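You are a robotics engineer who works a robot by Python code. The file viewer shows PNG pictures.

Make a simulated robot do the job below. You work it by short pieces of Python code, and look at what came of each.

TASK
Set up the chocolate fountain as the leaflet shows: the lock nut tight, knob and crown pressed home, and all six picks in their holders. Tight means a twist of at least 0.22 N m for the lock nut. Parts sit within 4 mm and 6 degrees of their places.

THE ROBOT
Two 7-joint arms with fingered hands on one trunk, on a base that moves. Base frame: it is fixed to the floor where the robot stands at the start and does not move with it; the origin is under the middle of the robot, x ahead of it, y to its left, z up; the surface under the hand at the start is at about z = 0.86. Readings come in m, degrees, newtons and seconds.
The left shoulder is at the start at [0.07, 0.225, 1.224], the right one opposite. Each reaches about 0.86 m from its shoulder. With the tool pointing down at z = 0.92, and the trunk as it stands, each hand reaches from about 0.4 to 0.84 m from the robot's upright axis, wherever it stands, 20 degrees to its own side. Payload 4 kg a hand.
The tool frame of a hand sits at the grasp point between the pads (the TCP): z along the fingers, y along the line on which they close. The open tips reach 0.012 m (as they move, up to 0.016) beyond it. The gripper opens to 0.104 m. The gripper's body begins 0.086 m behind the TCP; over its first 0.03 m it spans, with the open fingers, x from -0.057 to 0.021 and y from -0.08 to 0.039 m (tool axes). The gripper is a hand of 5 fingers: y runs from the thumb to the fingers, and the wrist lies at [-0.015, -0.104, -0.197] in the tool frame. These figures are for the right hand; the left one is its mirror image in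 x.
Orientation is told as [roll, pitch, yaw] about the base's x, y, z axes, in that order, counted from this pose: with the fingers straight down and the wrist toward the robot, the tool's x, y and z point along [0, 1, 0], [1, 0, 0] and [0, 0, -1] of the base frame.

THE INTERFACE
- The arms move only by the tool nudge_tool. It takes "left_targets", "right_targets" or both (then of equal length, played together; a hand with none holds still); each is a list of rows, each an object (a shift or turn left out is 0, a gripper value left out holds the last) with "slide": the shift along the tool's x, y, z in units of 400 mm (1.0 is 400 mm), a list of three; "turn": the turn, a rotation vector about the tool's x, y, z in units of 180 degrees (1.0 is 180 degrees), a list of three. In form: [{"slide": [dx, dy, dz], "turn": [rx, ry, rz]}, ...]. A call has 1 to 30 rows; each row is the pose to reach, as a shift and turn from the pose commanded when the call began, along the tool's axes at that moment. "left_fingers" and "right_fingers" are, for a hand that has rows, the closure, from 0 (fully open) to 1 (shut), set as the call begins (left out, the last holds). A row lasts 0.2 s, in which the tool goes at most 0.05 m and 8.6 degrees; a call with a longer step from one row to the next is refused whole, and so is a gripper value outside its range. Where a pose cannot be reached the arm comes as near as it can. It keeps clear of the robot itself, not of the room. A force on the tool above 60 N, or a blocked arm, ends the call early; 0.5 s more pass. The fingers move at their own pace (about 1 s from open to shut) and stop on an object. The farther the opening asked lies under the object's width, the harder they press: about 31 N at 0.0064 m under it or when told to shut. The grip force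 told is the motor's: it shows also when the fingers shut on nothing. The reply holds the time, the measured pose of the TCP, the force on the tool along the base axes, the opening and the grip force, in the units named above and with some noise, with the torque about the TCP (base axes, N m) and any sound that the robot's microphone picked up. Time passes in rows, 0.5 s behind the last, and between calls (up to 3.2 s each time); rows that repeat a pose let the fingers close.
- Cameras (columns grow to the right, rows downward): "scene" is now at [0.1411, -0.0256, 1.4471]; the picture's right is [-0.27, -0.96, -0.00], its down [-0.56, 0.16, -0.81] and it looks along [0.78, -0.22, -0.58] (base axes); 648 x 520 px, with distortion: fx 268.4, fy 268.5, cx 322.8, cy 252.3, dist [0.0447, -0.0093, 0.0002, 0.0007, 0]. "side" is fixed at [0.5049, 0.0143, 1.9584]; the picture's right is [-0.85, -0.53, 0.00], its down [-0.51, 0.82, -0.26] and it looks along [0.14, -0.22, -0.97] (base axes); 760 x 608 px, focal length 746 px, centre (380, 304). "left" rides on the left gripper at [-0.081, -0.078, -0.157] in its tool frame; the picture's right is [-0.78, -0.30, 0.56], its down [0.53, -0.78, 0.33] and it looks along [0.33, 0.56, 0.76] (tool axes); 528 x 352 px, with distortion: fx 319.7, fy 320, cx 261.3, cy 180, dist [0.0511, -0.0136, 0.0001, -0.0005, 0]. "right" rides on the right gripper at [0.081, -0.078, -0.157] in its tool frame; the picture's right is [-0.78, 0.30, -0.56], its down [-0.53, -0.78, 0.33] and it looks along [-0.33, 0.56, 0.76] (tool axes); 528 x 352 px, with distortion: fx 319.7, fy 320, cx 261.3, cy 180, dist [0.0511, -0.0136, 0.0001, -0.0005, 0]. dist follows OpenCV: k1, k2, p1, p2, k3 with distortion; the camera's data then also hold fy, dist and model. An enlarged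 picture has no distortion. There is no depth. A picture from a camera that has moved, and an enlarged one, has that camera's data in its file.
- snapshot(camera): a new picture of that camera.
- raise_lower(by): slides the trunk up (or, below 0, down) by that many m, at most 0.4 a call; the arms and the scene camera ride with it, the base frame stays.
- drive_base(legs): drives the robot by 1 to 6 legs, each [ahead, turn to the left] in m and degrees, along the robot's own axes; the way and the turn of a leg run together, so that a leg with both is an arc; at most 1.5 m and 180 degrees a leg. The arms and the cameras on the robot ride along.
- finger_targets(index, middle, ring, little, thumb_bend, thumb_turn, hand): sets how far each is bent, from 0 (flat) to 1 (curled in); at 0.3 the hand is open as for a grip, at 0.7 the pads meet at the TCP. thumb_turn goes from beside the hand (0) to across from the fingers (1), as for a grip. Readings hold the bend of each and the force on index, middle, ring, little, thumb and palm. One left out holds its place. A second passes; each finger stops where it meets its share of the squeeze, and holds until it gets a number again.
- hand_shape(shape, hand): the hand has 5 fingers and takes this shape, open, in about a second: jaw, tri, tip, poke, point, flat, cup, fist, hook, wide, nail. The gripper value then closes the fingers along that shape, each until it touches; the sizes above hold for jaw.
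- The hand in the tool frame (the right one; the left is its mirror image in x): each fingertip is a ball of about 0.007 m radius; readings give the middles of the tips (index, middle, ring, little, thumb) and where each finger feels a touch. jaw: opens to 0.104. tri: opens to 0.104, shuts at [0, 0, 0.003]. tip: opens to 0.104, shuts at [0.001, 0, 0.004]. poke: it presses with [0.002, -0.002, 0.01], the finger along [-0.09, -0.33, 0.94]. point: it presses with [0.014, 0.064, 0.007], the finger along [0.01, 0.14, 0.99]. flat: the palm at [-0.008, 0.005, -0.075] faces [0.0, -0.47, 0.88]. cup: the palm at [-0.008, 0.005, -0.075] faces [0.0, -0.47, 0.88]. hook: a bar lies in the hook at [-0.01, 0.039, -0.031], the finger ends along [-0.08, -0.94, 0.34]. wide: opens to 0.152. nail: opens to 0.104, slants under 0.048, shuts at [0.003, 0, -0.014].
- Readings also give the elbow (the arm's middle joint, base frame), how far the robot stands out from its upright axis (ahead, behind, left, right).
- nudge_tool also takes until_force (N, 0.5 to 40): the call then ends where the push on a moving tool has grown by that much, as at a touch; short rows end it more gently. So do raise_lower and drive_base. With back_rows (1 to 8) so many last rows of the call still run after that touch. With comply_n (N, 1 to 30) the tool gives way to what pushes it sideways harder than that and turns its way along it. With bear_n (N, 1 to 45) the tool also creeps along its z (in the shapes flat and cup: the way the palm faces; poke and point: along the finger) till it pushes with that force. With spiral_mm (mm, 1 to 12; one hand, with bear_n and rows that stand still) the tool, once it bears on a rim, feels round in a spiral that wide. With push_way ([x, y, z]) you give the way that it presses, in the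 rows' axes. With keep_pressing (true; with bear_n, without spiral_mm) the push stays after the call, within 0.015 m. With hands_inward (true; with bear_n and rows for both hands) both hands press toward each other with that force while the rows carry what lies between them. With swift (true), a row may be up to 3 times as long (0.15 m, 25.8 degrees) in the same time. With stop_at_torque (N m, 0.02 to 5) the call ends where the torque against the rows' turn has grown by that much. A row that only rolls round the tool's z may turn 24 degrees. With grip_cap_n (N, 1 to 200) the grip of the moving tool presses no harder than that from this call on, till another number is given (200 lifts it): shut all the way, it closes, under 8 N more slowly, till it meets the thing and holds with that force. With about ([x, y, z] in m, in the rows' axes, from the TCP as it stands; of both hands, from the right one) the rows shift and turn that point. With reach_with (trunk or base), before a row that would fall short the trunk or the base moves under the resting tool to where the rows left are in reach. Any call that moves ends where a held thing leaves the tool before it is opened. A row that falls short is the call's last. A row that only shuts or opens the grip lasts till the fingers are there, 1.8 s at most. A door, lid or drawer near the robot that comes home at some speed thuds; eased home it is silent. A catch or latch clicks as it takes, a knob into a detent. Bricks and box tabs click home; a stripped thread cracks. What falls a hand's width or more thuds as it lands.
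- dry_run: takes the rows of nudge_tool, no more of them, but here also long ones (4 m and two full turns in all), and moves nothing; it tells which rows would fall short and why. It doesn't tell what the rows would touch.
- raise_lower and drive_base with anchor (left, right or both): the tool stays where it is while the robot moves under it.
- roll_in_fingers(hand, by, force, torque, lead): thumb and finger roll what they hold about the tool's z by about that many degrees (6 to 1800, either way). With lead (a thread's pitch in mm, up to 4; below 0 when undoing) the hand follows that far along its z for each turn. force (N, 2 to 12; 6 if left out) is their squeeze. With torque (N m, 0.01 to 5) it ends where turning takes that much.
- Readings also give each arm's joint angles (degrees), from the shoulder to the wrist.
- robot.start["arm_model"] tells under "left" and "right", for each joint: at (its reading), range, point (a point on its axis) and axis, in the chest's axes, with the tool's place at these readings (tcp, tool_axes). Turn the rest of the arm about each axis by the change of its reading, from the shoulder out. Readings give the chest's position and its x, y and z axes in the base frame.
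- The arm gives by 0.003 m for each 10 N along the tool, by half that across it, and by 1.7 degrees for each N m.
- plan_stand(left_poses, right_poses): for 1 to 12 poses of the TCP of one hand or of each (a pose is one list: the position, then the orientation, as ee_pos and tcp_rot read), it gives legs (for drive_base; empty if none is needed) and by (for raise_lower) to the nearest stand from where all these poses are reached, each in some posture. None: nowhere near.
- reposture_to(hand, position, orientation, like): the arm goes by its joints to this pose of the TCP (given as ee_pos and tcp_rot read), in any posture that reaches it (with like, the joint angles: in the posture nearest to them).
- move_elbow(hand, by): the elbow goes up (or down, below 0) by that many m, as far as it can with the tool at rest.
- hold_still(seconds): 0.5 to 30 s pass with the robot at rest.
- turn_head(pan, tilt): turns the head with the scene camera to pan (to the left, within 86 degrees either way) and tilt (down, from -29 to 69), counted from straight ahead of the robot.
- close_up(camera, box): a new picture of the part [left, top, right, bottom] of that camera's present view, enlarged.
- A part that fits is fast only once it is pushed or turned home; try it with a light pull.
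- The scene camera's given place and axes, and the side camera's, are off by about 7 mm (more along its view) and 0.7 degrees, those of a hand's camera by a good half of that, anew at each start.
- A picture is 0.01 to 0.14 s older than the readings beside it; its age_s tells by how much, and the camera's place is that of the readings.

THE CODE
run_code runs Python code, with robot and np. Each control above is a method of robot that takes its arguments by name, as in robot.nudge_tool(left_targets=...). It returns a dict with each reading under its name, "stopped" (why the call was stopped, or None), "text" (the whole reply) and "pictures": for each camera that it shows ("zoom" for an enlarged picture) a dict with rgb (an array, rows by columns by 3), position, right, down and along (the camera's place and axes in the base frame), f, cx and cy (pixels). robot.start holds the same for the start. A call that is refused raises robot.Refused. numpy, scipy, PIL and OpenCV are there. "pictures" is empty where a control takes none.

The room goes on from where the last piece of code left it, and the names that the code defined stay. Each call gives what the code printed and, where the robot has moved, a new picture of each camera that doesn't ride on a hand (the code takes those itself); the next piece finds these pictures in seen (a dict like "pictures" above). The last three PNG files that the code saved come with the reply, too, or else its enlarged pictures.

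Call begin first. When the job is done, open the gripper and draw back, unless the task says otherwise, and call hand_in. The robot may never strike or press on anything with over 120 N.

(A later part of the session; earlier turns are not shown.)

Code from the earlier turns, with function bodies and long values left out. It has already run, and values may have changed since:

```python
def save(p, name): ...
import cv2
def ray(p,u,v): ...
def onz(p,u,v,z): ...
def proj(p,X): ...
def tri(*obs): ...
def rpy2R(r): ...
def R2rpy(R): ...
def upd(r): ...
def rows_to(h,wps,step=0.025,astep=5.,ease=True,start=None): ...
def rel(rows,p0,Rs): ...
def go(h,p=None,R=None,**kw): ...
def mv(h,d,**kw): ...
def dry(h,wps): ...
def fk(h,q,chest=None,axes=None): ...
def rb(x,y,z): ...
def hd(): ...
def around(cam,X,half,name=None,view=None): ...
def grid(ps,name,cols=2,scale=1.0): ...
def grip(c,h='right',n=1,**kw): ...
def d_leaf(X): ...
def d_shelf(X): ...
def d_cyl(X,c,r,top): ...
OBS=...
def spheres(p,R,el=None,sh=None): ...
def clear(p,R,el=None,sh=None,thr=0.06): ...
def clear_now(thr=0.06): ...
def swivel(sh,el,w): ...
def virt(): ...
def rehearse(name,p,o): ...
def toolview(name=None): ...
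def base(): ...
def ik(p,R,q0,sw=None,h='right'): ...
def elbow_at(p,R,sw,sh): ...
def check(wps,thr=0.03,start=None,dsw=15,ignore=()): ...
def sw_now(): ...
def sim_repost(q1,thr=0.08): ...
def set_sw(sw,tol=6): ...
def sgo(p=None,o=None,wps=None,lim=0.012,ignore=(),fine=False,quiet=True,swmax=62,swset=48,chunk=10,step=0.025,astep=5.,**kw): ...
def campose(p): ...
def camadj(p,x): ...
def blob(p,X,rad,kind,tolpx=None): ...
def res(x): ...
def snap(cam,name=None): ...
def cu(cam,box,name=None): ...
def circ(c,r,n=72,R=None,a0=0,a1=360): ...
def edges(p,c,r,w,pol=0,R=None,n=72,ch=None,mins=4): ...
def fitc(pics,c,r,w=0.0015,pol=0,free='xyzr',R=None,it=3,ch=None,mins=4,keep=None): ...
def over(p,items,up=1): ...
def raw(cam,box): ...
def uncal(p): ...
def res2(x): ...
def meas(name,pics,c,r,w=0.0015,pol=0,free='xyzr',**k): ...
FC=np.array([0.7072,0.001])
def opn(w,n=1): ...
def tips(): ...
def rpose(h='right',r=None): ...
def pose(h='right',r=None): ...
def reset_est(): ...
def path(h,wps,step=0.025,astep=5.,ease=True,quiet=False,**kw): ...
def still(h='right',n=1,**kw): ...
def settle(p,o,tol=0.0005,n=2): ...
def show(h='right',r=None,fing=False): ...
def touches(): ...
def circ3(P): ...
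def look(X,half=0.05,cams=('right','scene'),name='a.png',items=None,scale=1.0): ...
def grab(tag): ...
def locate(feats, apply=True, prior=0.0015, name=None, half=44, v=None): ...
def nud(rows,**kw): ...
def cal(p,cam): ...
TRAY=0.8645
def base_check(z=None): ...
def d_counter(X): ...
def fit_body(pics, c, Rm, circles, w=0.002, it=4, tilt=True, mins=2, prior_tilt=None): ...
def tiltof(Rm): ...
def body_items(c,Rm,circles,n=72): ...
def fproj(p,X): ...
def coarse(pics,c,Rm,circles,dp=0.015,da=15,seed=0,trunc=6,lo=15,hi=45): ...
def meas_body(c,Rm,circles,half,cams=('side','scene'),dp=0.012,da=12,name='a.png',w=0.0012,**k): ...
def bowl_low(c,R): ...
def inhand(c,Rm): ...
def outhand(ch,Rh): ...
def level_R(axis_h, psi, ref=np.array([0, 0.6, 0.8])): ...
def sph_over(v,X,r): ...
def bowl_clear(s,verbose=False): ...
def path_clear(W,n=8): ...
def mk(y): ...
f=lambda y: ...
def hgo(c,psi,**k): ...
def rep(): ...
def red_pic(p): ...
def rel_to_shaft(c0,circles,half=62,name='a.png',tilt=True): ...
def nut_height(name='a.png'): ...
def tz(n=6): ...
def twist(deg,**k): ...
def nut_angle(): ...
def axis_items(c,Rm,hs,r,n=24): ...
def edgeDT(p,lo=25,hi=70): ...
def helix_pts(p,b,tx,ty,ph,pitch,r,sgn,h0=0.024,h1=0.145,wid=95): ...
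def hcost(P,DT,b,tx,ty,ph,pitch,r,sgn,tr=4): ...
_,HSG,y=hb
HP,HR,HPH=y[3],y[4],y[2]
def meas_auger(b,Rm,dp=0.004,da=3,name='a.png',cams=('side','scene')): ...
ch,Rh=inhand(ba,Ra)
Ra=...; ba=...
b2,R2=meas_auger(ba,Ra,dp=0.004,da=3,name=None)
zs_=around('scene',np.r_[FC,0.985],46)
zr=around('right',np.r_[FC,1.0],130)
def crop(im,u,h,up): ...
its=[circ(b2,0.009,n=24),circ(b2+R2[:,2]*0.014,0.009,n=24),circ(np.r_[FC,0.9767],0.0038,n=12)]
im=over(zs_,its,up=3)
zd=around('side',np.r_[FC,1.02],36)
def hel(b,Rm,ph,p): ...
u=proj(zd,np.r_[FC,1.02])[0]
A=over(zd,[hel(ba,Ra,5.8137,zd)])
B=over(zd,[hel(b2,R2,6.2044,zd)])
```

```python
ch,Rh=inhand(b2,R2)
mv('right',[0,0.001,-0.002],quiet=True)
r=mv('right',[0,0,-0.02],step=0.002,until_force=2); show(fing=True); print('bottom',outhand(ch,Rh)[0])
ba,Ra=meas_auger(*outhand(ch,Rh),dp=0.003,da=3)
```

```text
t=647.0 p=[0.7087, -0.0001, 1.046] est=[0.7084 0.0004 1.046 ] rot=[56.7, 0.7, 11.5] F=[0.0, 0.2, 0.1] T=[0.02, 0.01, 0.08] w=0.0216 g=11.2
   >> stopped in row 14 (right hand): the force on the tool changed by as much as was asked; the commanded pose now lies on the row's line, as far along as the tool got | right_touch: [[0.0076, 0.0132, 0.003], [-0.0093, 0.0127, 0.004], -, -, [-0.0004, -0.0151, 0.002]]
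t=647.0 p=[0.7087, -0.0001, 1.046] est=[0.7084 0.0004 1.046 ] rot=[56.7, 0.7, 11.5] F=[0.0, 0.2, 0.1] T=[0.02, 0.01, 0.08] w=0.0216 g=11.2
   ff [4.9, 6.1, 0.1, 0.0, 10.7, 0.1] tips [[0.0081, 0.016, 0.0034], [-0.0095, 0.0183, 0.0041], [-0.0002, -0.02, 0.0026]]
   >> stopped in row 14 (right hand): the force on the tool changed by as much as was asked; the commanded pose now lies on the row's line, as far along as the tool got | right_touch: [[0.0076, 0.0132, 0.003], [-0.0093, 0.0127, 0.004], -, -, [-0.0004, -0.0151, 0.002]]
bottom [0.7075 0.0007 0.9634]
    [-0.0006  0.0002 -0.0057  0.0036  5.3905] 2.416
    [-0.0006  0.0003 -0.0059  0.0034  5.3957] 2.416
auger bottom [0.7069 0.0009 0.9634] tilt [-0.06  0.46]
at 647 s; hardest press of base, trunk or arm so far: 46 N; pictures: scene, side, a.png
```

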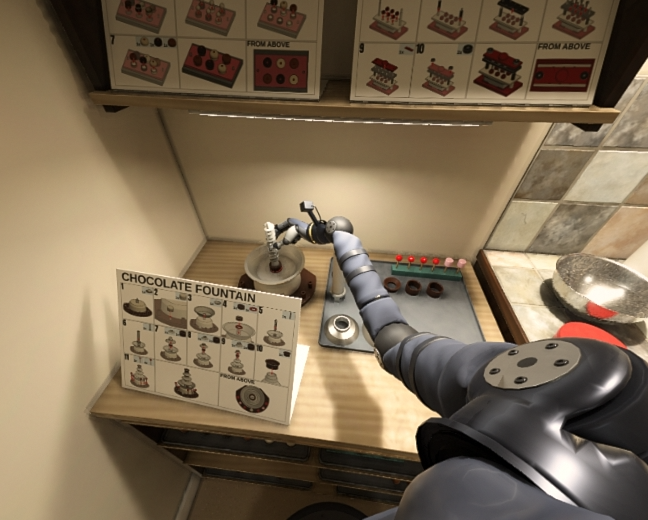

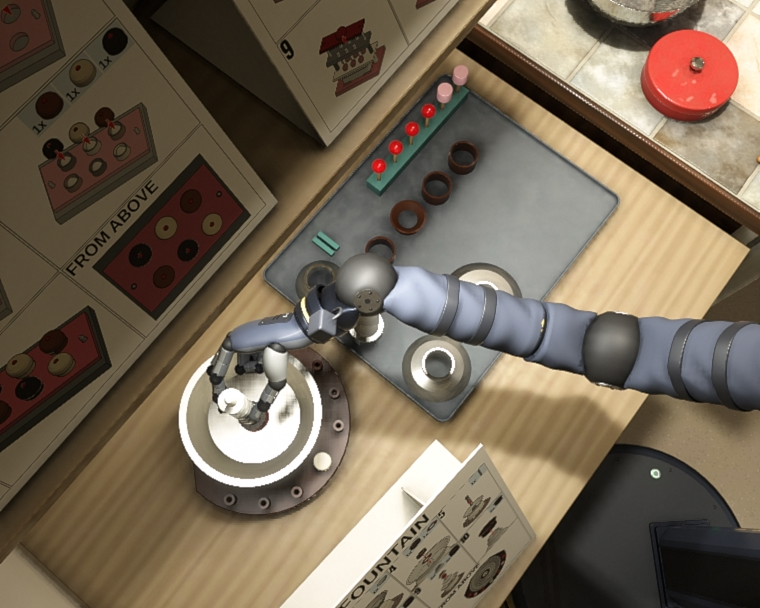

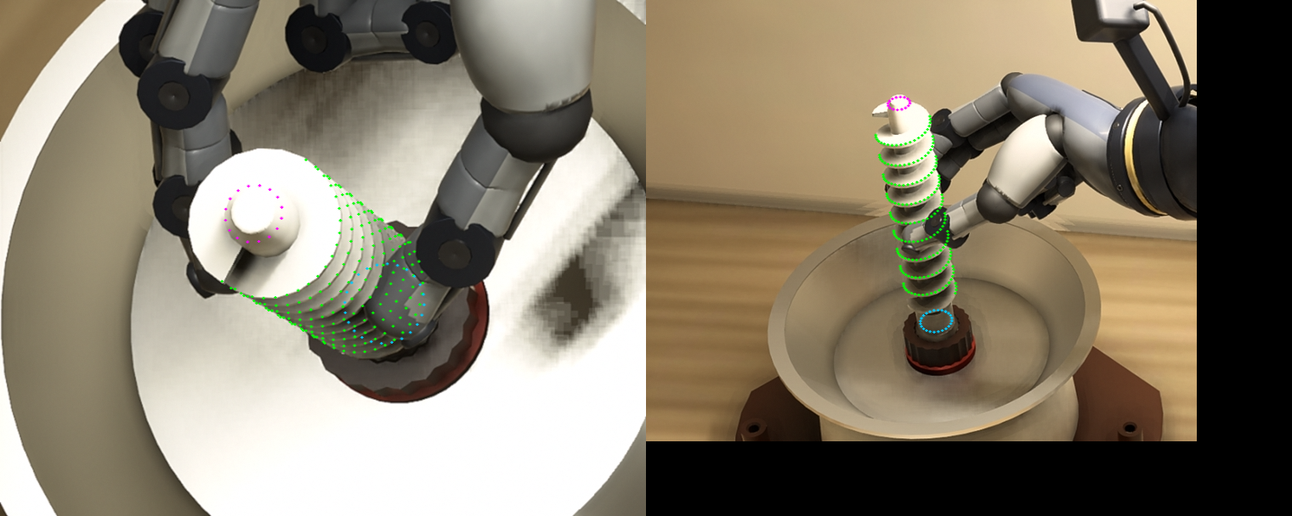

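```python
opn(0.034,n=2); opn(0.054,n=2); p,R=pose(); zh=R[:,2].copy(); zh[2]=0; zh/=np.linalg.norm(zh)
r=go('right',p-zh*0.05+[0,0,0.03],None,step=0.008,until_force=1.5)
OBS['auger']=(FC,0.016,1.123)
sgo(wps=[([0.69,-0.12,1.13],[60,0,5]),([0.66,-0.30,1.13],[60,0,0])],ignore=('auger',)); rep()
ba,Ra=meas_auger(np.r_[FC,0.9628],np.eye(3),dp=0.002,da=4); print(ba+Ra[:,2]*0.157)
```

```text
t=652.8 p=[0.7182, -0.0497, 1.0756] est=[ 0.7187 -0.0487  1.0759] rot=[56.6, 0.7, 11.5] F=[0.3, -0.3, 0.8] T=[-0.03, 0.01, -0.03] w=0.0518 g=0.0
20 [2.7, 31.7, 46.0, 97.1, 72.5, -74.6, 25.2] [0.2794, -0.4533, 1.0722] [0.1, 0.0, 0.1, 0.0, 0.0, 0.0] [-0.5, -0.6, 0.4] {}
    [ 0.0004  0.0001  0.002  -0.0006  0.0316] 1.644
    [ 0.0004  0.0001  0.002  -0.0006  0.03  ] 1.644
auger bottom [0.7076 0.0011 0.9628] tilt [ 0.11 -0.03]
[0.7079 0.001  1.1198]
at 657 s; hardest press of base, trunk or arm so far: 46 N; pictures: scene, side, a.png
```

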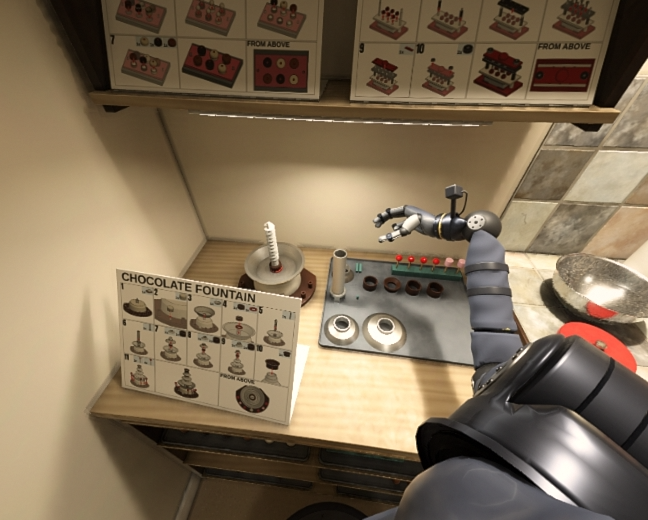

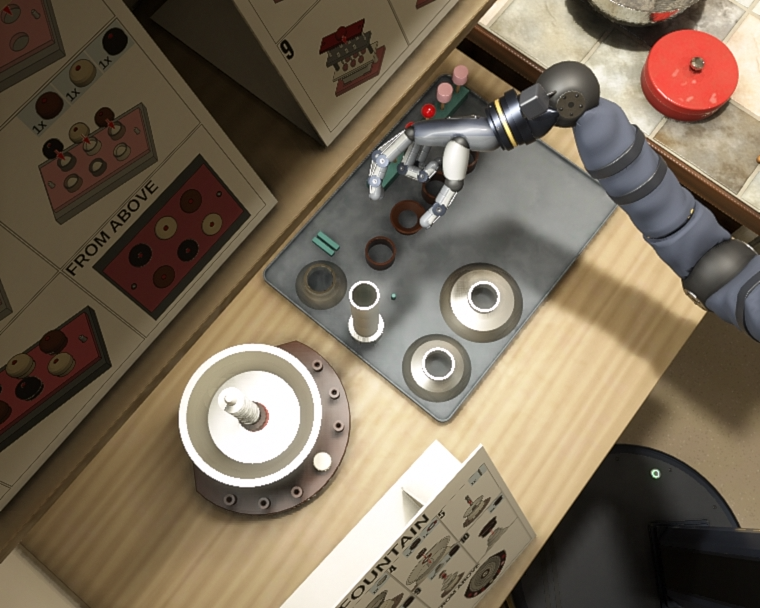

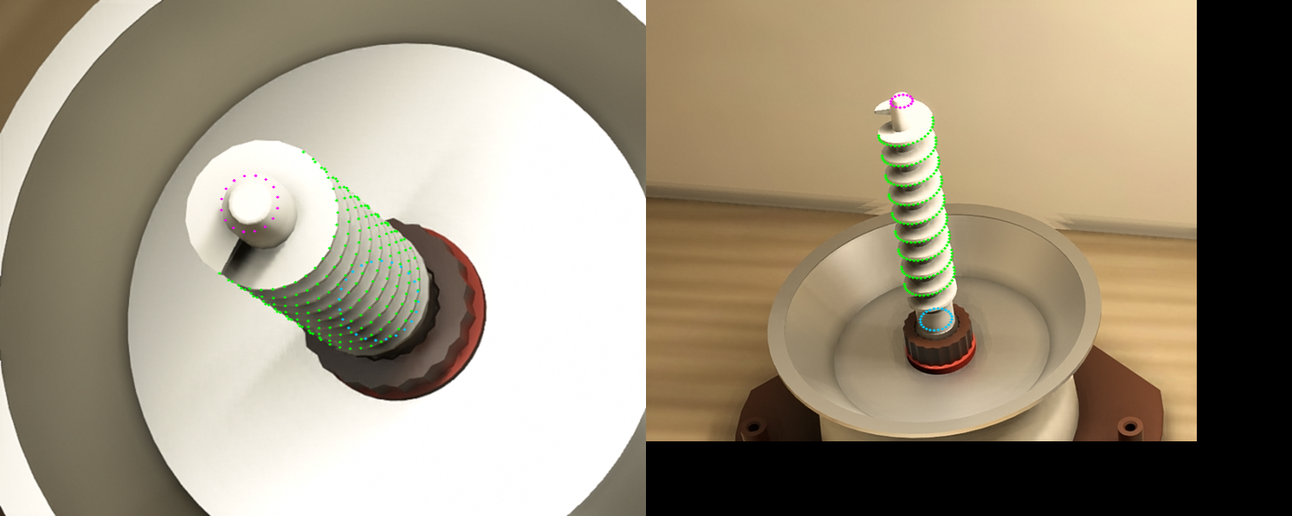

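```python
TB=np.array([0.6522,-0.1977]); t1=around('side',np.r_[TB,0.96],60); t2=around('scene',np.r_[TB,0.96],50)
top=fitc([t1,t2],np.r_[TB,1.054],0.019,0.001,mins=2); print(top); print(fitc([t1,t2],top[0][:3],0.0163,0.001,mins=2))
fl=fitc([t1,t2],np.r_[TB,TRAY+0.030],0.026,0.0015,mins=2); print(fl)
TUBE=[(top[0][2]-TRAY,0.019,0),(top[0][2]-TRAY,0.0162,0),(fl[0][2]-TRAY,fl[0][3],0)]
def legs(b,Rm,az,n=4,wd=17): 
    return np.vstack([circ(b,TUBE[2][1],n=5,R=Rm,a0=az+k*360/n-wd,a1=az+k*360/n+wd*1.5) for k in range(n)])
its=body_items(np.r_[TB,TRAY],np.eye(3),TUBE)+[legs(np.r_[TB,TRAY],np.eye(3),180)]
u=proj(t2,np.r_[TB,0.88])[0]*3
lf=cu('scene',[172,362,208,398])
grid([crop(over(t2,its,up=3),u,260,1),lf],'a.png')
```

```text
(array([ 0.652 , -0.1978,  1.0539,  0.019 ]), 0.09, 142)
(array([ 0.6525, -0.1977,  1.0525,  0.016 ]), 0.18, 103)
(array([ 0.6517, -0.1977,  0.896 ,  0.0255]), 0.05, 102)
at 657 s; hardest press of base, trunk or arm so far: 46 N; pictures: a.png
```

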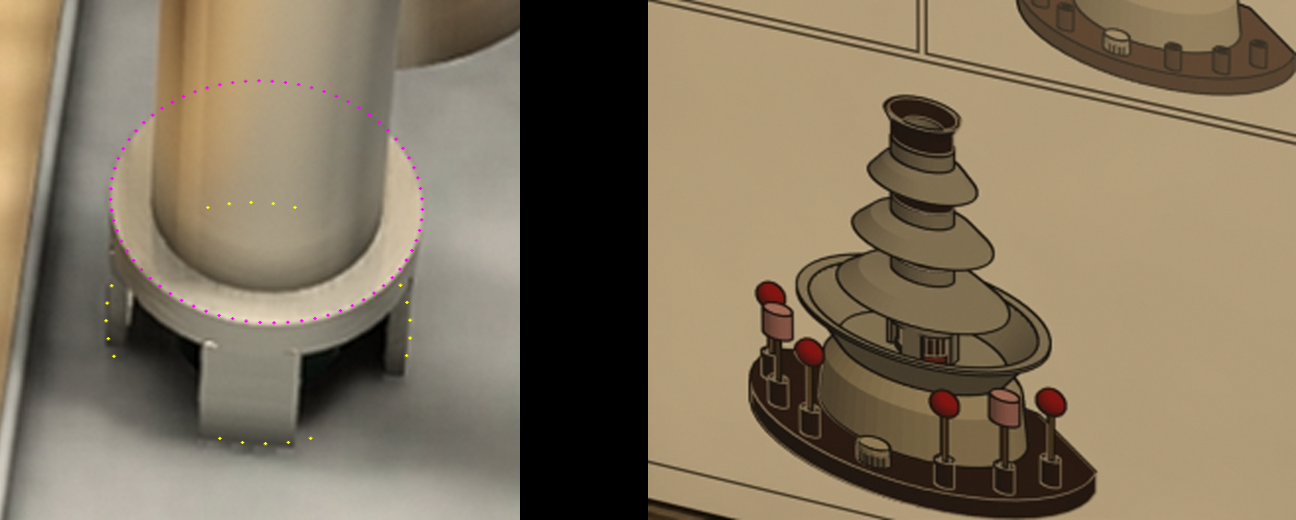

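```python
TB=np.array([0.6520,-0.1977]); TUBE=[(0.1894,0.019,0),(0.189,0.0161,0),(0.0315,0.0255,0)]
opn(0.062); oT=[70,0,0]; R=rpy2R(oT); GT=np.r_[TB,0.967]-R@[0,0,0.0035]
sgo(GT+[0,-0.09,0.06],oT); sgo(GT+[0,-0.045,0],oT,ignore=('tube',),lim=0.008); rep()
go('right',GT,oT,step=0.006,until_force=1.5)
opn(0.047); r=grip(1.0,n=4,grip_cap_n=7); show(fing=True); p,R=pose(); print([(p+R@x_-np.r_[TB,0]).round(4) for x_ in touches()])
grip(1.0,n=2,grip_cap_n=16)
r=mv('right',[0,0,0.012],step=0.003,quiet=True); still(n=3); show(fing=True)
bt,Rt=meas_body(np.r_[TB,TRAY+0.012],np.eye(3),TUBE,0.1,dp=0,name=None,w=0.003); 
def meas_tube(b,Rm,dp=0.005,da=3,name='a.png',cams=('side','scene')):
    mid=b+Rm[:,2]*0.11; P=[around(c,mid,64 if c=='side' else 56) for c in cams]; C=[(h-0.11,r,s) for h,r,s in TUBE]
    c,Rm,f=coarse(P,mid,Rm,C,dp,da); o=fit_body(P,c,Rm,C,w=0.001); b=o[0]-o[1][:,2]*0.11; print('tube bottom',b,'tilt',tiltof(o[1]),o[2:],'flange',b+o[1][:,2]*0.025)
    if name: grid([over(p,body_items(b,o[1],TUBE,n=48)) for p in P],name,scale=0.85)
    return b,o[1]
bt,Rt=meas_tube(np.r_[TB,TRAY+0.012],np.eye(3)); ch,Rh=inhand(bt,Rt); print(ch,Rh[:,2])
```

```text
10 [4.3, 15.0, 44.7, 78.2, 79.1, -64.0, -2.4] [0.2406, -0.3733, 1.0298] [0.0, 0.0, 0.0, 0.0, 0.0, 0.0] [-1.4, 0.0, 0.2] {'sp1': (0.038, 'littlef')}
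t=663.2 p=[0.6528, -0.2019, 0.9694] est=[ 0.6521 -0.2011  0.9684] rot=[70.1, -0.1, 0.0] F=[-0.3, 0.9, -0.8] T=[0.0, -0.03, -0.02] w=0.0613 g=0.1
t=666.2 p=[0.653, -0.2021, 0.9693] est=[ 0.6521 -0.2011  0.9684] rot=[70.3, -0.1, 0.0] F=[-1.0, -0.7, 0.8] T=[0.02, 0.01, -0.02] w=0.0326 g=7.0
   ff [3.6, 3.0, 0.0, 0.0, 6.4, 0.0] tips [[0.0095, 0.0223, 0.0048], [-0.0097, 0.0232, 0.0039], [-0.0003, -0.024, 0.0024]]
   >> right_mean force: [0.26, -0.11, 0.05] | right_touch: [[0.0092, 0.0167, 0.0037], [-0.009, 0.0182, 0.0034], -, -, [0.0006, -0.0193, 0.0029]]
[array([0.0168, 0.0032, 0.9758]), array([ 0.0183, -0.0033,  0.9588]), array([-0.0192, -0.0005,  0.968 ])]
t=669.1 p=[0.6525, -0.2011, 0.9795] est=[ 0.6522 -0.2011  0.9803] rot=[70.2, -0.3, 0.0] F=[0.6, 0.0, -1.6] T=[0.01, -0.03, -0.02] w=0.0305 g=16.4
   ff [7.8, 7.5, 0.0, 0.0, 15.2, 0.1] tips [[0.0085, 0.0208, 0.0036], [-0.0091, 0.0218, 0.0037], [-0.0003, -0.024, 0.0024]]
   >> right_mean force: [-0.4, -0.32, -1.35] | right_touch: [[0.008, 0.0168, 0.0044], [-0.0088, 0.0178, 0.0027], -, -, [0.0001, -0.0194, 0.0033]]
body [ 0.6517 -0.1983  0.8766] tilt [-0.45  0.29] (0.12, 261, 326)
tube bottom [ 0.6517 -0.1982  0.8766] tilt [-0.44  0.23] (0.13, 392, 498) flange [ 0.6515 -0.1981  0.9016]
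[-0.0964 -0.0006  0.0382] [ 0.9411 -0.007  -0.338 ]
at 669 s; hardest press of base, trunk or arm so far: 46 N; pictures: scene, side, a.png
```

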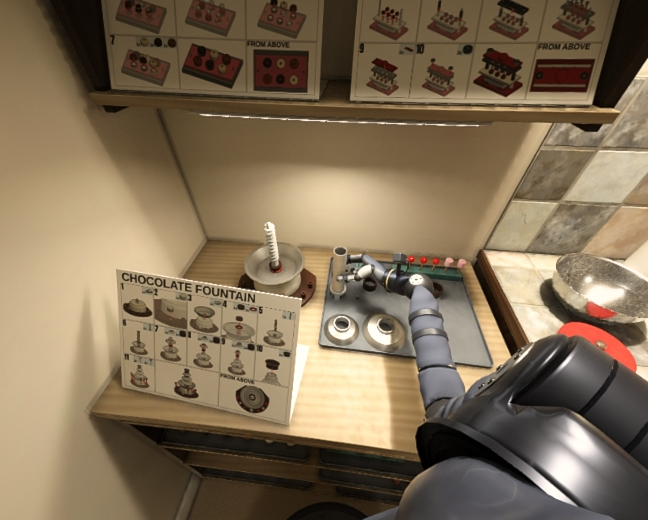

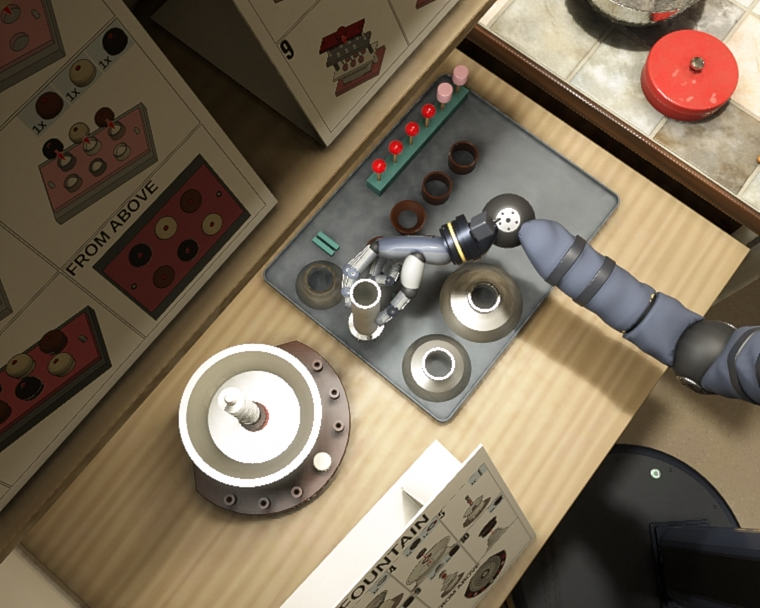

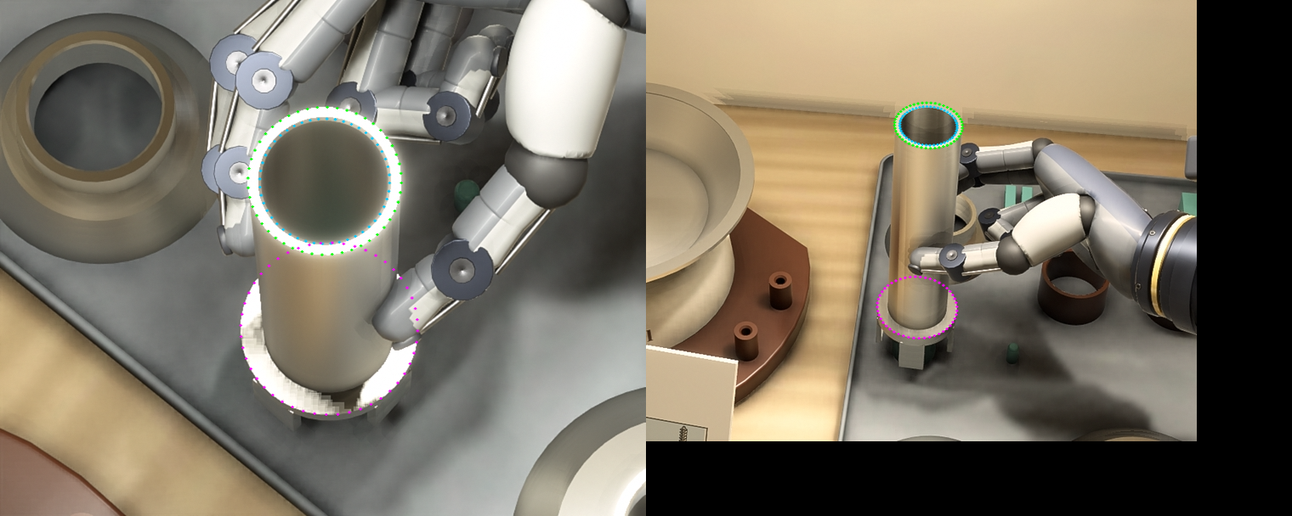

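```python
del OBS['tube']
r=mv('right',[0,0,0.06],step=0.006,until_force=3); 
hgo([0.652,-0.198,1.03],48,step=0.015); hgo([0.665,-0.15,1.13],45,step=0.015); rep()
hgo([FC[0],FC[1],1.13],45,step=0.012,ignore=('auger',)); rep(); show(fing=True)
bt,Rt=meas_tube(*outhand(ch,Rh)); ch,Rh=inhand(bt,Rt); print(ch,Rh[:,2])
```

```text
t=672.2 p=[0.6517, -0.2017, 1.039] est=[ 0.6521 -0.2012  1.0401] rot=[70.1, 0.3, 0.1] F=[-0.3, 0.0, -2.1] T=[0.02, -0.02, -0.01] w=0.0305 g=16.0
   >> right_touch: [[0.0078, 0.017, 0.0029], [-0.0092, 0.0182, 0.0031], -, -, [0.0003, -0.0199, 0.0024]]
10 [18.5, 23.4, 29.4, 112.0, 49.6, -71.7, 55.6] [0.3257, -0.3629, 1.0678] [8.1, 7.4, 0.1, 0.1, 15.4, 0.0] [0.6, 0.1, -1.4] {}
5 [34.0, 13.6, 11.1, 97.2, 30.6, -62.5, 60.4] [0.3592, -0.2682, 1.0904] [8.6, 6.9, 0.1, 0.0, 15.6, 0.0] [0.4, 0.2, -1.6] {'shelf': (0.04, 'camera')}
t=680.6 p=[0.7094, -0.003, 1.2325] est=[ 0.7084 -0.0026  1.2334] rot=[70.2, 0.7, -6.7] F=[0.4, 0.2, -1.6] T=[0.01, 0.01, -0.02] w=0.0301 g=15.9
   ff [8.6, 6.9, 0.1, 0.0, 15.6, 0.0] tips [[0.0094, 0.0218, 0.0038], [-0.0076, 0.0237, 0.0035], [-0.0007, -0.0239, 0.0028]]
   >> right_touch: [[0.0087, 0.0166, 0.004], [-0.0092, 0.0181, 0.0032], -, -, [0.0002, -0.0191, 0.0026]]
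tube bottom [0.7069 0.0018 1.1303] tilt [ 0.85 -0.62] (0.13, 274, 347) flange [0.7073 0.0015 1.1553]
[-0.0957 -0.0011  0.0388] [ 0.938   0.008  -0.3467]
at 681 s; hardest press of base, trunk or arm so far: 46 N; pictures: scene, side, a.png
```

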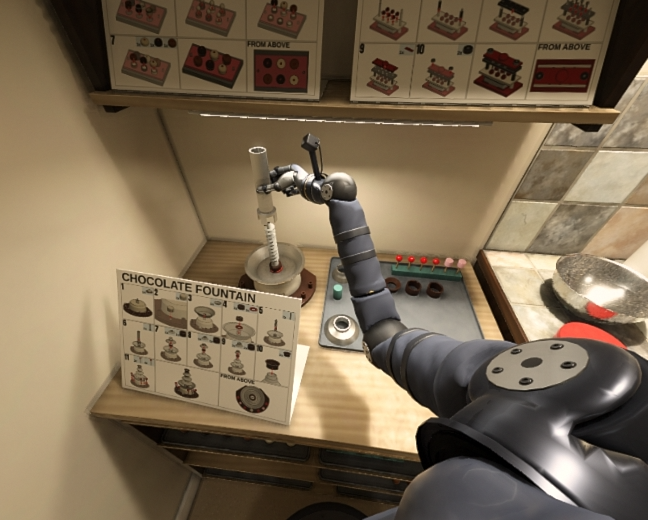

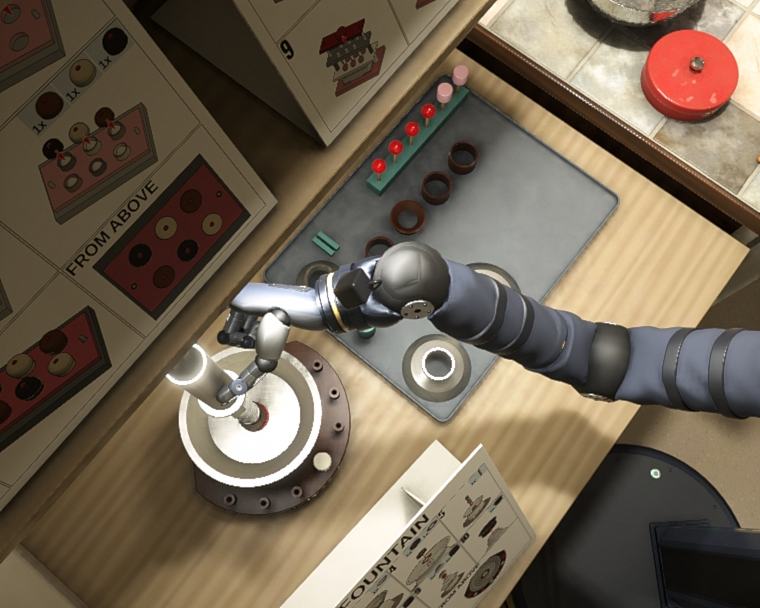

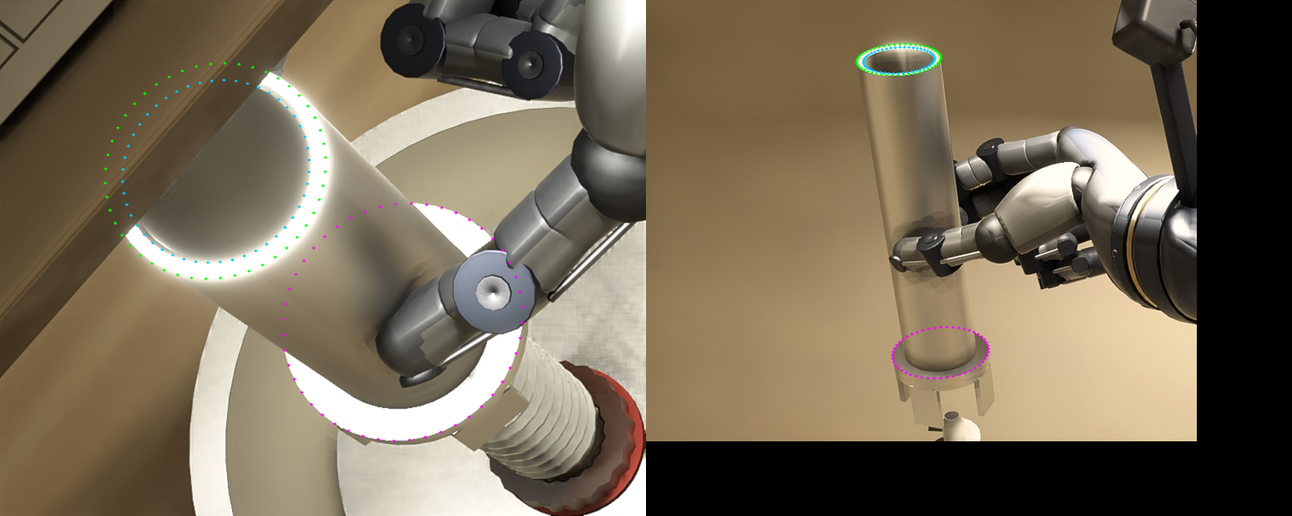

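```python
import inspect
print(TUBE); print(OBS); print(pose(), ch, Rh)
```

```text
[(0.1894, 0.019, 0), (0.189, 0.0161, 0), (0.0315, 0.0255, 0)]
{'housing': (array([0.7072, 0.001 ]), 0.068, 0.935), 'pan': ([0.6, -0.98], 0.16, 1.02), 'lid': ([0.427, -0.817], 0.08, 0.94), 't1': ([0.5256, -0.327], 0.05, 0.897), 't2': ([0.532, -0.204], 0.04, 0.897), 'bowlF': (array([0.7072, 0.001 ]), 0.094, 0.971), 'p5': ([0.7392, -0.5677], 0.0108, 0.945), 'p6': ([0.7341, -0.6065], 0.0108, 0.945), 'sp3': ([0.668, -0.513], 0.024, 0.895), 'p1': (array([ 0.7596, -0.4081]), 0.0106, 0.9465), 'p2': (array([ 0.7543, -0.4477]), 0.0106, 0.9465), 'p3': (array([ 0.749 , -0.4873]), 0.0106, 0.9465), 'p4': (array([ 0.7437, -0.5269]), 0.0106, 0.9465), 'crown': ([0.689, -0.3798], 0.028, 0.887), 'sp1': ([0.6953, -0.3083], 0.024, 0.895), 'sp2': ([0.6767, -0.4467], 0.024, 0.895), 'auger': (array([0.7072, 0.001 ]), 0.016, 1.123)}
(array([ 0.7084, -0.0026,  1.2334]), array([[ 0.0462,  0.9934,  0.105 ],
       [ 0.3351, -0.1144,  0.9352],
       [ 0.9411, -0.008 , -0.3382]])) [-0.0957 -0.0011  0.0388] [[-0.0075  0.3467  0.938 ]
 [ 1.      0.      0.008 ]
 [ 0.0028  0.938  -0.3467]]
at 681 s; hardest press of base, trunk or arm so far: 46 N; pictures: none, as the robot has not moved
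```

```python
b,Rm=meas_tube(*outhand(ch,Rh)); ch,Rh=inhand(b,Rm)
r=hgo([0.7076,0.001,1.128],45,ignore=('auger','housing','bowlF')); show(fing=True)
b,Rm=meas_tube(*outhand(ch,Rh)); ch,Rh=inhand(b,Rm)
```

```text
tube bottom [0.7069 0.0018 1.1303] tilt [ 0.85 -0.62] (0.14, 278, 344) flange [0.7073 0.0015 1.1553]
t=681.1 p=[0.7097, -0.002, 1.2302] est=[ 0.7079 -0.0022  1.2311] rot=[69.8, -0.3, -6.3] F=[-0.9, -0.5, -1.3] T=[-0.03, -0.05, 0.02] w=0.0301 g=15.8
   ff [8.6, 7.0, 0.0, 0.1, 15.7, 0.0] tips [[0.0094, 0.0218, 0.0038], [-0.0076, 0.0237, 0.0035], [-0.0007, -0.0239, 0.0028]]
   >> right_touch: [[0.0084, 0.0168, 0.0042], [-0.0092, 0.0178, 0.0029], -, -, [-0.0003, -0.0188, 0.003]]
tube bottom [0.7081 0.0009 1.1278] tilt [-0.07 -0.06] (0.13, 305, 362) flange [0.7081 0.0009 1.1528]
at 681 s; hardest press of base, trunk or arm so far: 46 N; pictures: scene, side, a.png
```

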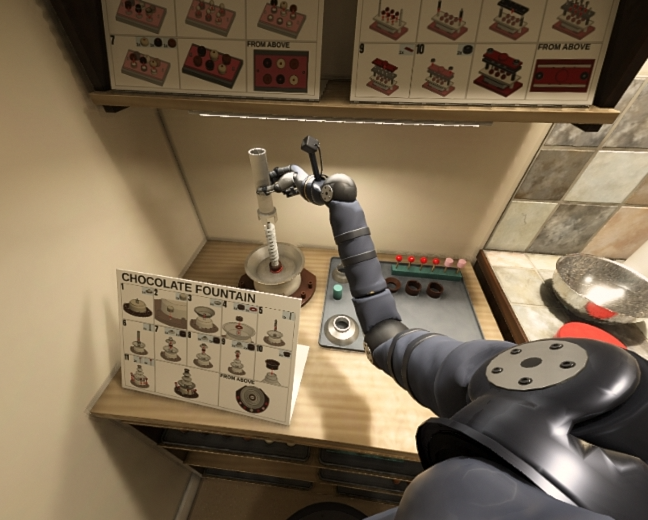

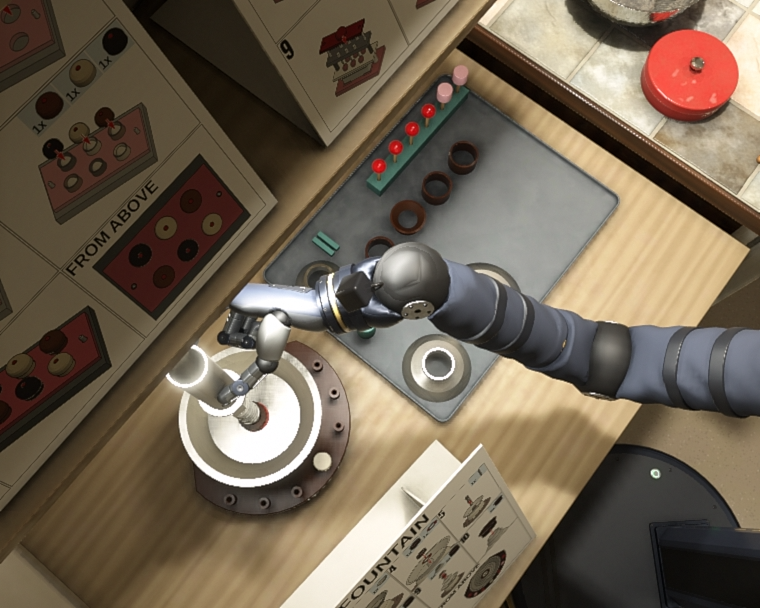

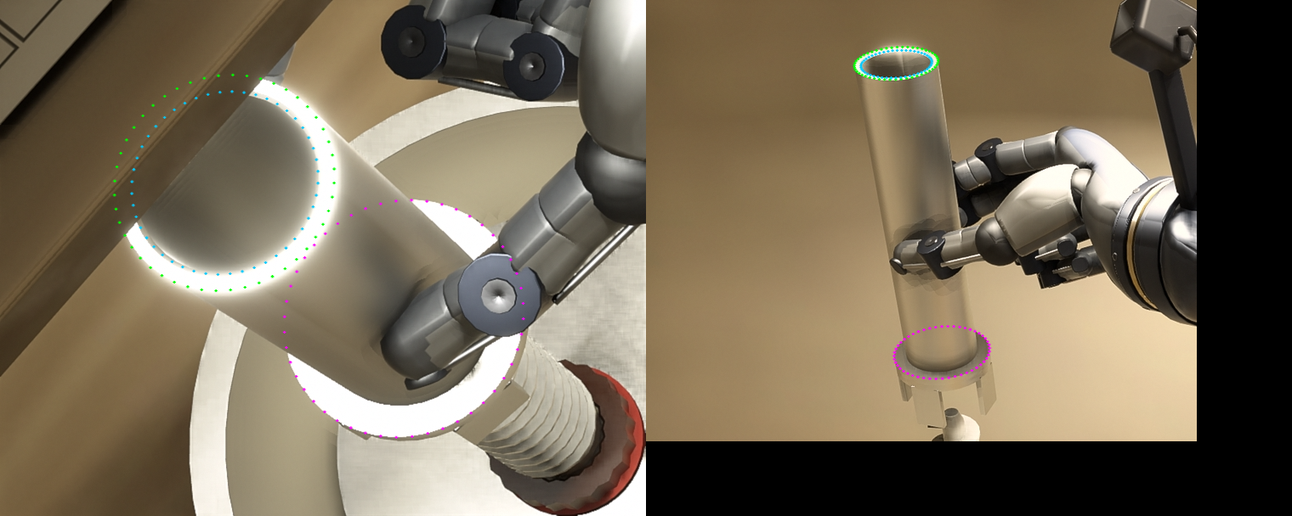

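```python
r=mv('right',[-0.0003,0,-0.05],step=0.004,until_force=2.5); show(fing=True)
b,Rm=meas_tube(*outhand(ch,Rh)); ch,Rh=inhand(b,Rm)
```

```text
t=684.8 p=[0.7084, -0.0016, 1.1816] est=[ 0.7077 -0.0021  1.1811] rot=[69.8, -0.3, -6.3] F=[-0.3, -0.6, -1.9] T=[0.01, 0.03, -0.02] w=0.0301 g=16.2
   >> right_touch: [[0.0091, 0.0169, 0.0032], [-0.0092, 0.0181, 0.0029], -, -, [-0.0001, -0.019, 0.0041]]
t=684.8 p=[0.7084, -0.0016, 1.1816] est=[ 0.7077 -0.0021  1.1811] rot=[69.8, -0.3, -6.3] F=[-0.3, -0.6, -1.9] T=[0.01, 0.03, -0.02] w=0.0301 g=16.2
   ff [8.5, 7.2, 0.0, 0.0, 15.8, 0.0] tips [[0.0094, 0.0218, 0.0038], [-0.0076, 0.0237, 0.0035], [-0.0007, -0.0239, 0.0028]]
   >> right_touch: [[0.0091, 0.0169, 0.0032], [-0.0092, 0.0181, 0.0029], -, -, [-0.0001, -0.019, 0.0041]]
tube bottom [0.7086 0.0012 1.0774] tilt [-0.77 -0.06] (0.14, 364, 464) flange [0.7082 0.0012 1.1024]
at 685 s; hardest press of base, trunk or arm so far: 46 N; pictures: scene, side, a.png
```

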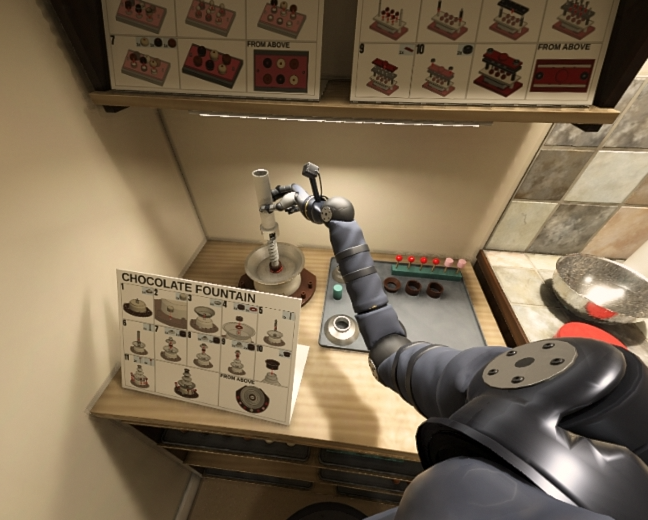

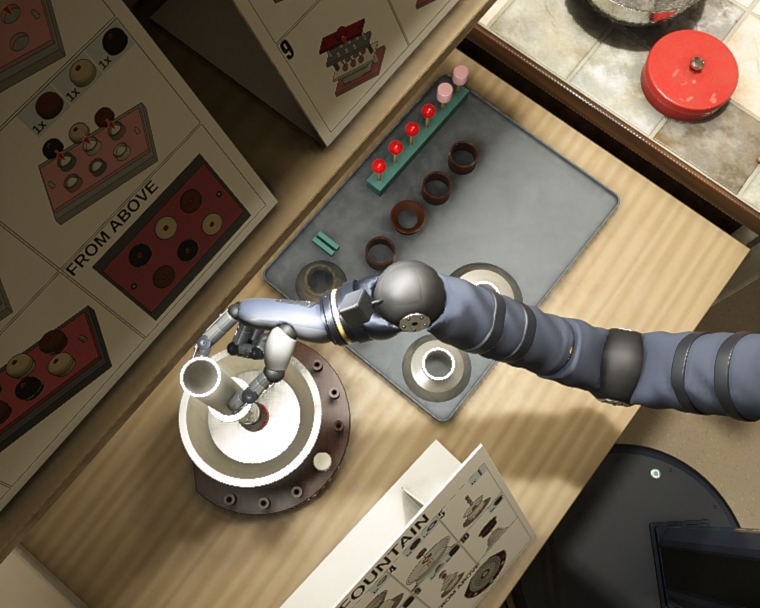

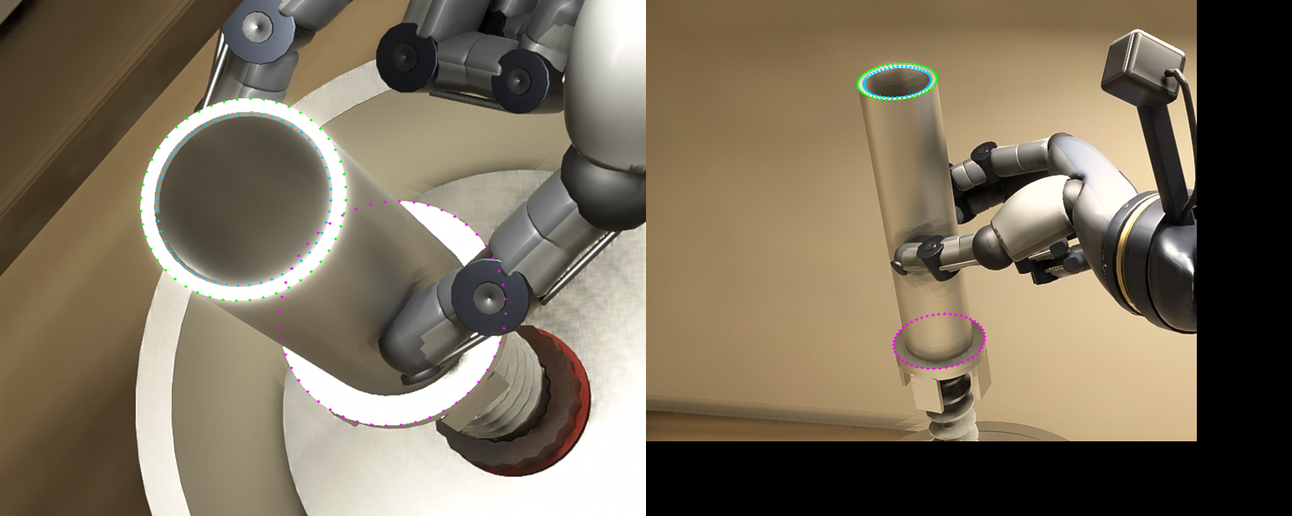

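```python
r=hgo([0.7078,0.001,1.070],45,ignore=('auger','housing','bowlF'),step=0.004)
r=mv('right',[0,0,-0.06],step=0.005,until_force=2.5); show(fing=True)
b,Rm=meas_tube(*outhand(ch,Rh)); ch,Rh=inhand(b,Rm)
```

```text
t=689.3 p=[0.7097, -0.0015, 1.1124] est=[ 0.7088 -0.002   1.1133] rot=[69.7, 0.1, -6.3] F=[0.0, 0.1, -1.0] T=[0.03, -0.04, 0.0] w=0.0301 g=16.6
   >> right_touch: [[0.0086, 0.0171, 0.004], [-0.0085, 0.0181, 0.0032], -, -, [-0.0003, -0.0188, 0.003]]
t=689.3 p=[0.7097, -0.0015, 1.1124] est=[ 0.7088 -0.002   1.1133] rot=[69.7, 0.1, -6.3] F=[0.0, 0.1, -1.0] T=[0.03, -0.04, 0.0] w=0.0301 g=16.6
   ff [8.5, 7.2, 0.1, 0.0, 15.7, 0.1] tips [[0.0094, 0.0218, 0.0038], [-0.0076, 0.0237, 0.0035], [-0.0007, -0.0239, 0.0028]]
   >> right_touch: [[0.0086, 0.0171, 0.004], [-0.0085, 0.0181, 0.0032], -, -, [-0.0003, -0.0188, 0.003]]
tube bottom [0.7083 0.0018 1.0097] tilt [-0.23 -0.07] (0.13, 342, 455) flange [0.7082 0.0017 1.0347]
at 689 s; hardest press of base, trunk or arm so far: 46 N; pictures: scene, side, a.png
```

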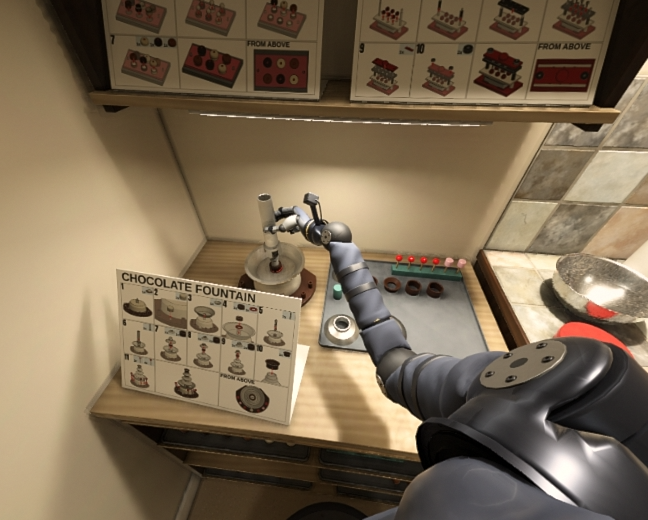

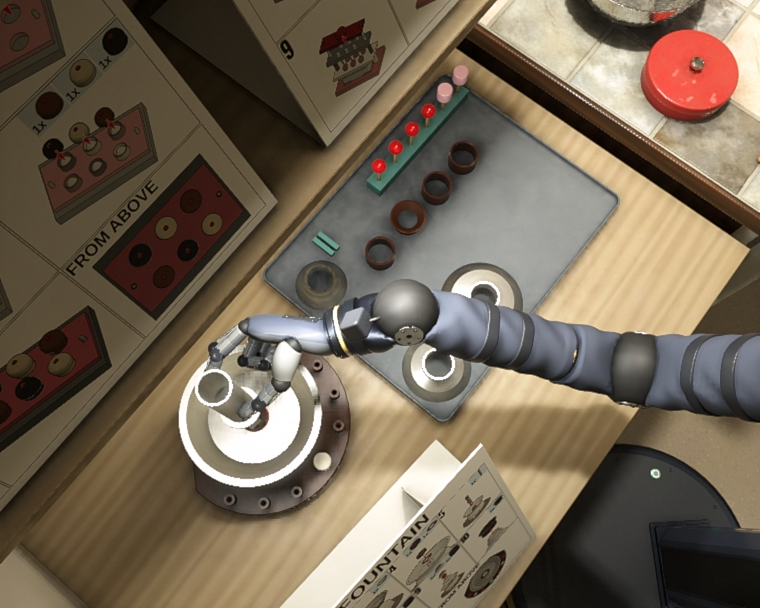

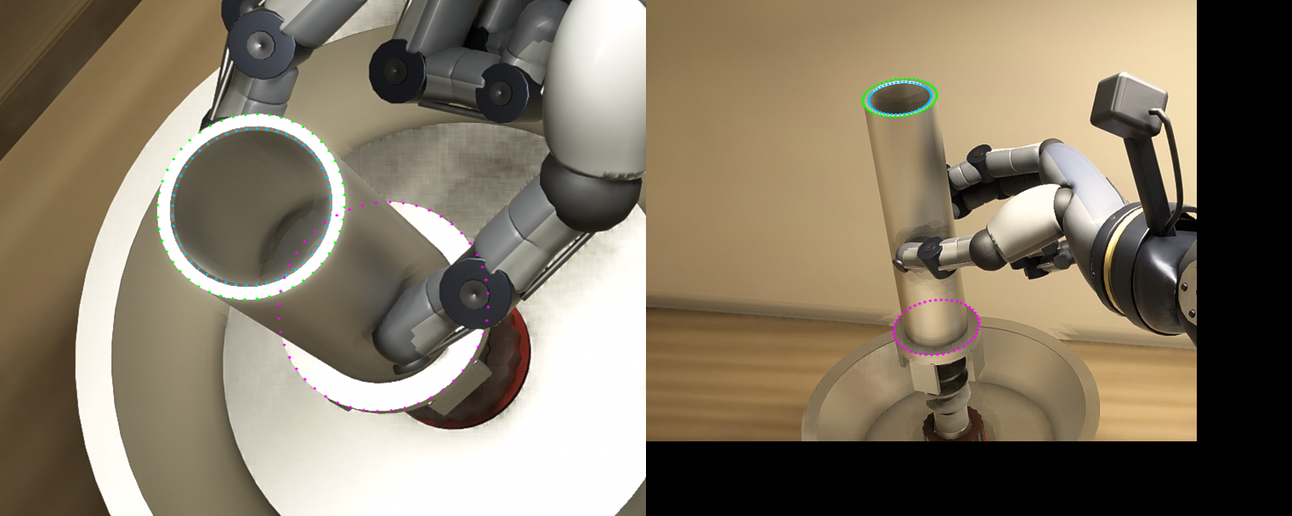

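```python
r=hgo([0.7076,0.001,1.005],58,ignore=('auger','housing','bowlF'),step=0.004,astep=2.5)
b,Rm=meas_tube(*outhand(ch,Rh),name=None); ch,Rh=inhand(b,Rm)
r=hgo([0.7076,0.001,1.000],58,ignore=('auger','housing','bowlF'),step=0.004,astep=2.5)
print(check([(pose()[0]+[0,0,-0.062],None)],0.04,ignore=('auger',)))
r=mv('right',[0,0,-0.035],step=0.005,until_force=2.5); show(fing=True)
b,Rm=meas_tube(*outhand(ch,Rh)); ch,Rh=inhand(b,Rm)
L=look([0.7076,0.001,0.965],half=0.04,cams=('side','scene'),name='b.png')
```

```text
tube bottom [0.7061 0.0006 1.0052] tilt [0.96 0.24] (0.13, 350, 433) flange [0.7065 0.0007 1.0302]
{'bowlF': (0.035, 'littlef')}
t=694.2 p=[0.7094, -0.0021, 1.0678] est=[ 0.7093 -0.0023  1.0681] rot=[69.4, -0.4, 6.7] F=[0.5, -0.2, -1.1] T=[0.04, -0.01, -0.02] w=0.0301 g=15.9
   >> right_touch: [[0.0092, 0.0173, 0.0036], [-0.0091, 0.0184, 0.0032], -, -, [-0.0004, -0.0189, 0.0029]]
t=694.2 p=[0.7094, -0.0021, 1.0678] est=[ 0.7093 -0.0023  1.0681] rot=[69.4, -0.4, 6.7] F=[0.5, -0.2, -1.1] T=[0.04, -0.01, -0.02] w=0.0301 g=15.9
   ff [8.5, 7.1, 0.1, 0.1, 15.7, 0.1] tips [[0.0094, 0.0218, 0.0038], [-0.009, 0.0231, 0.0043], [0.0005, -0.0241, 0.0033]]
   >> right_touch: [[0.0092, 0.0173, 0.0036], [-0.0091, 0.0184, 0.0032], -, -, [-0.0004, -0.0189, 0.0029]]
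tube bottom [ 0.7081 -0.      0.9652] tilt [-0.4   0.19] (0.11, 340, 435) flange [0.708  0.     0.9902]
at 694 s; hardest press of base, trunk or arm so far: 46 N; pictures: scene, side, a.png, b.png
```

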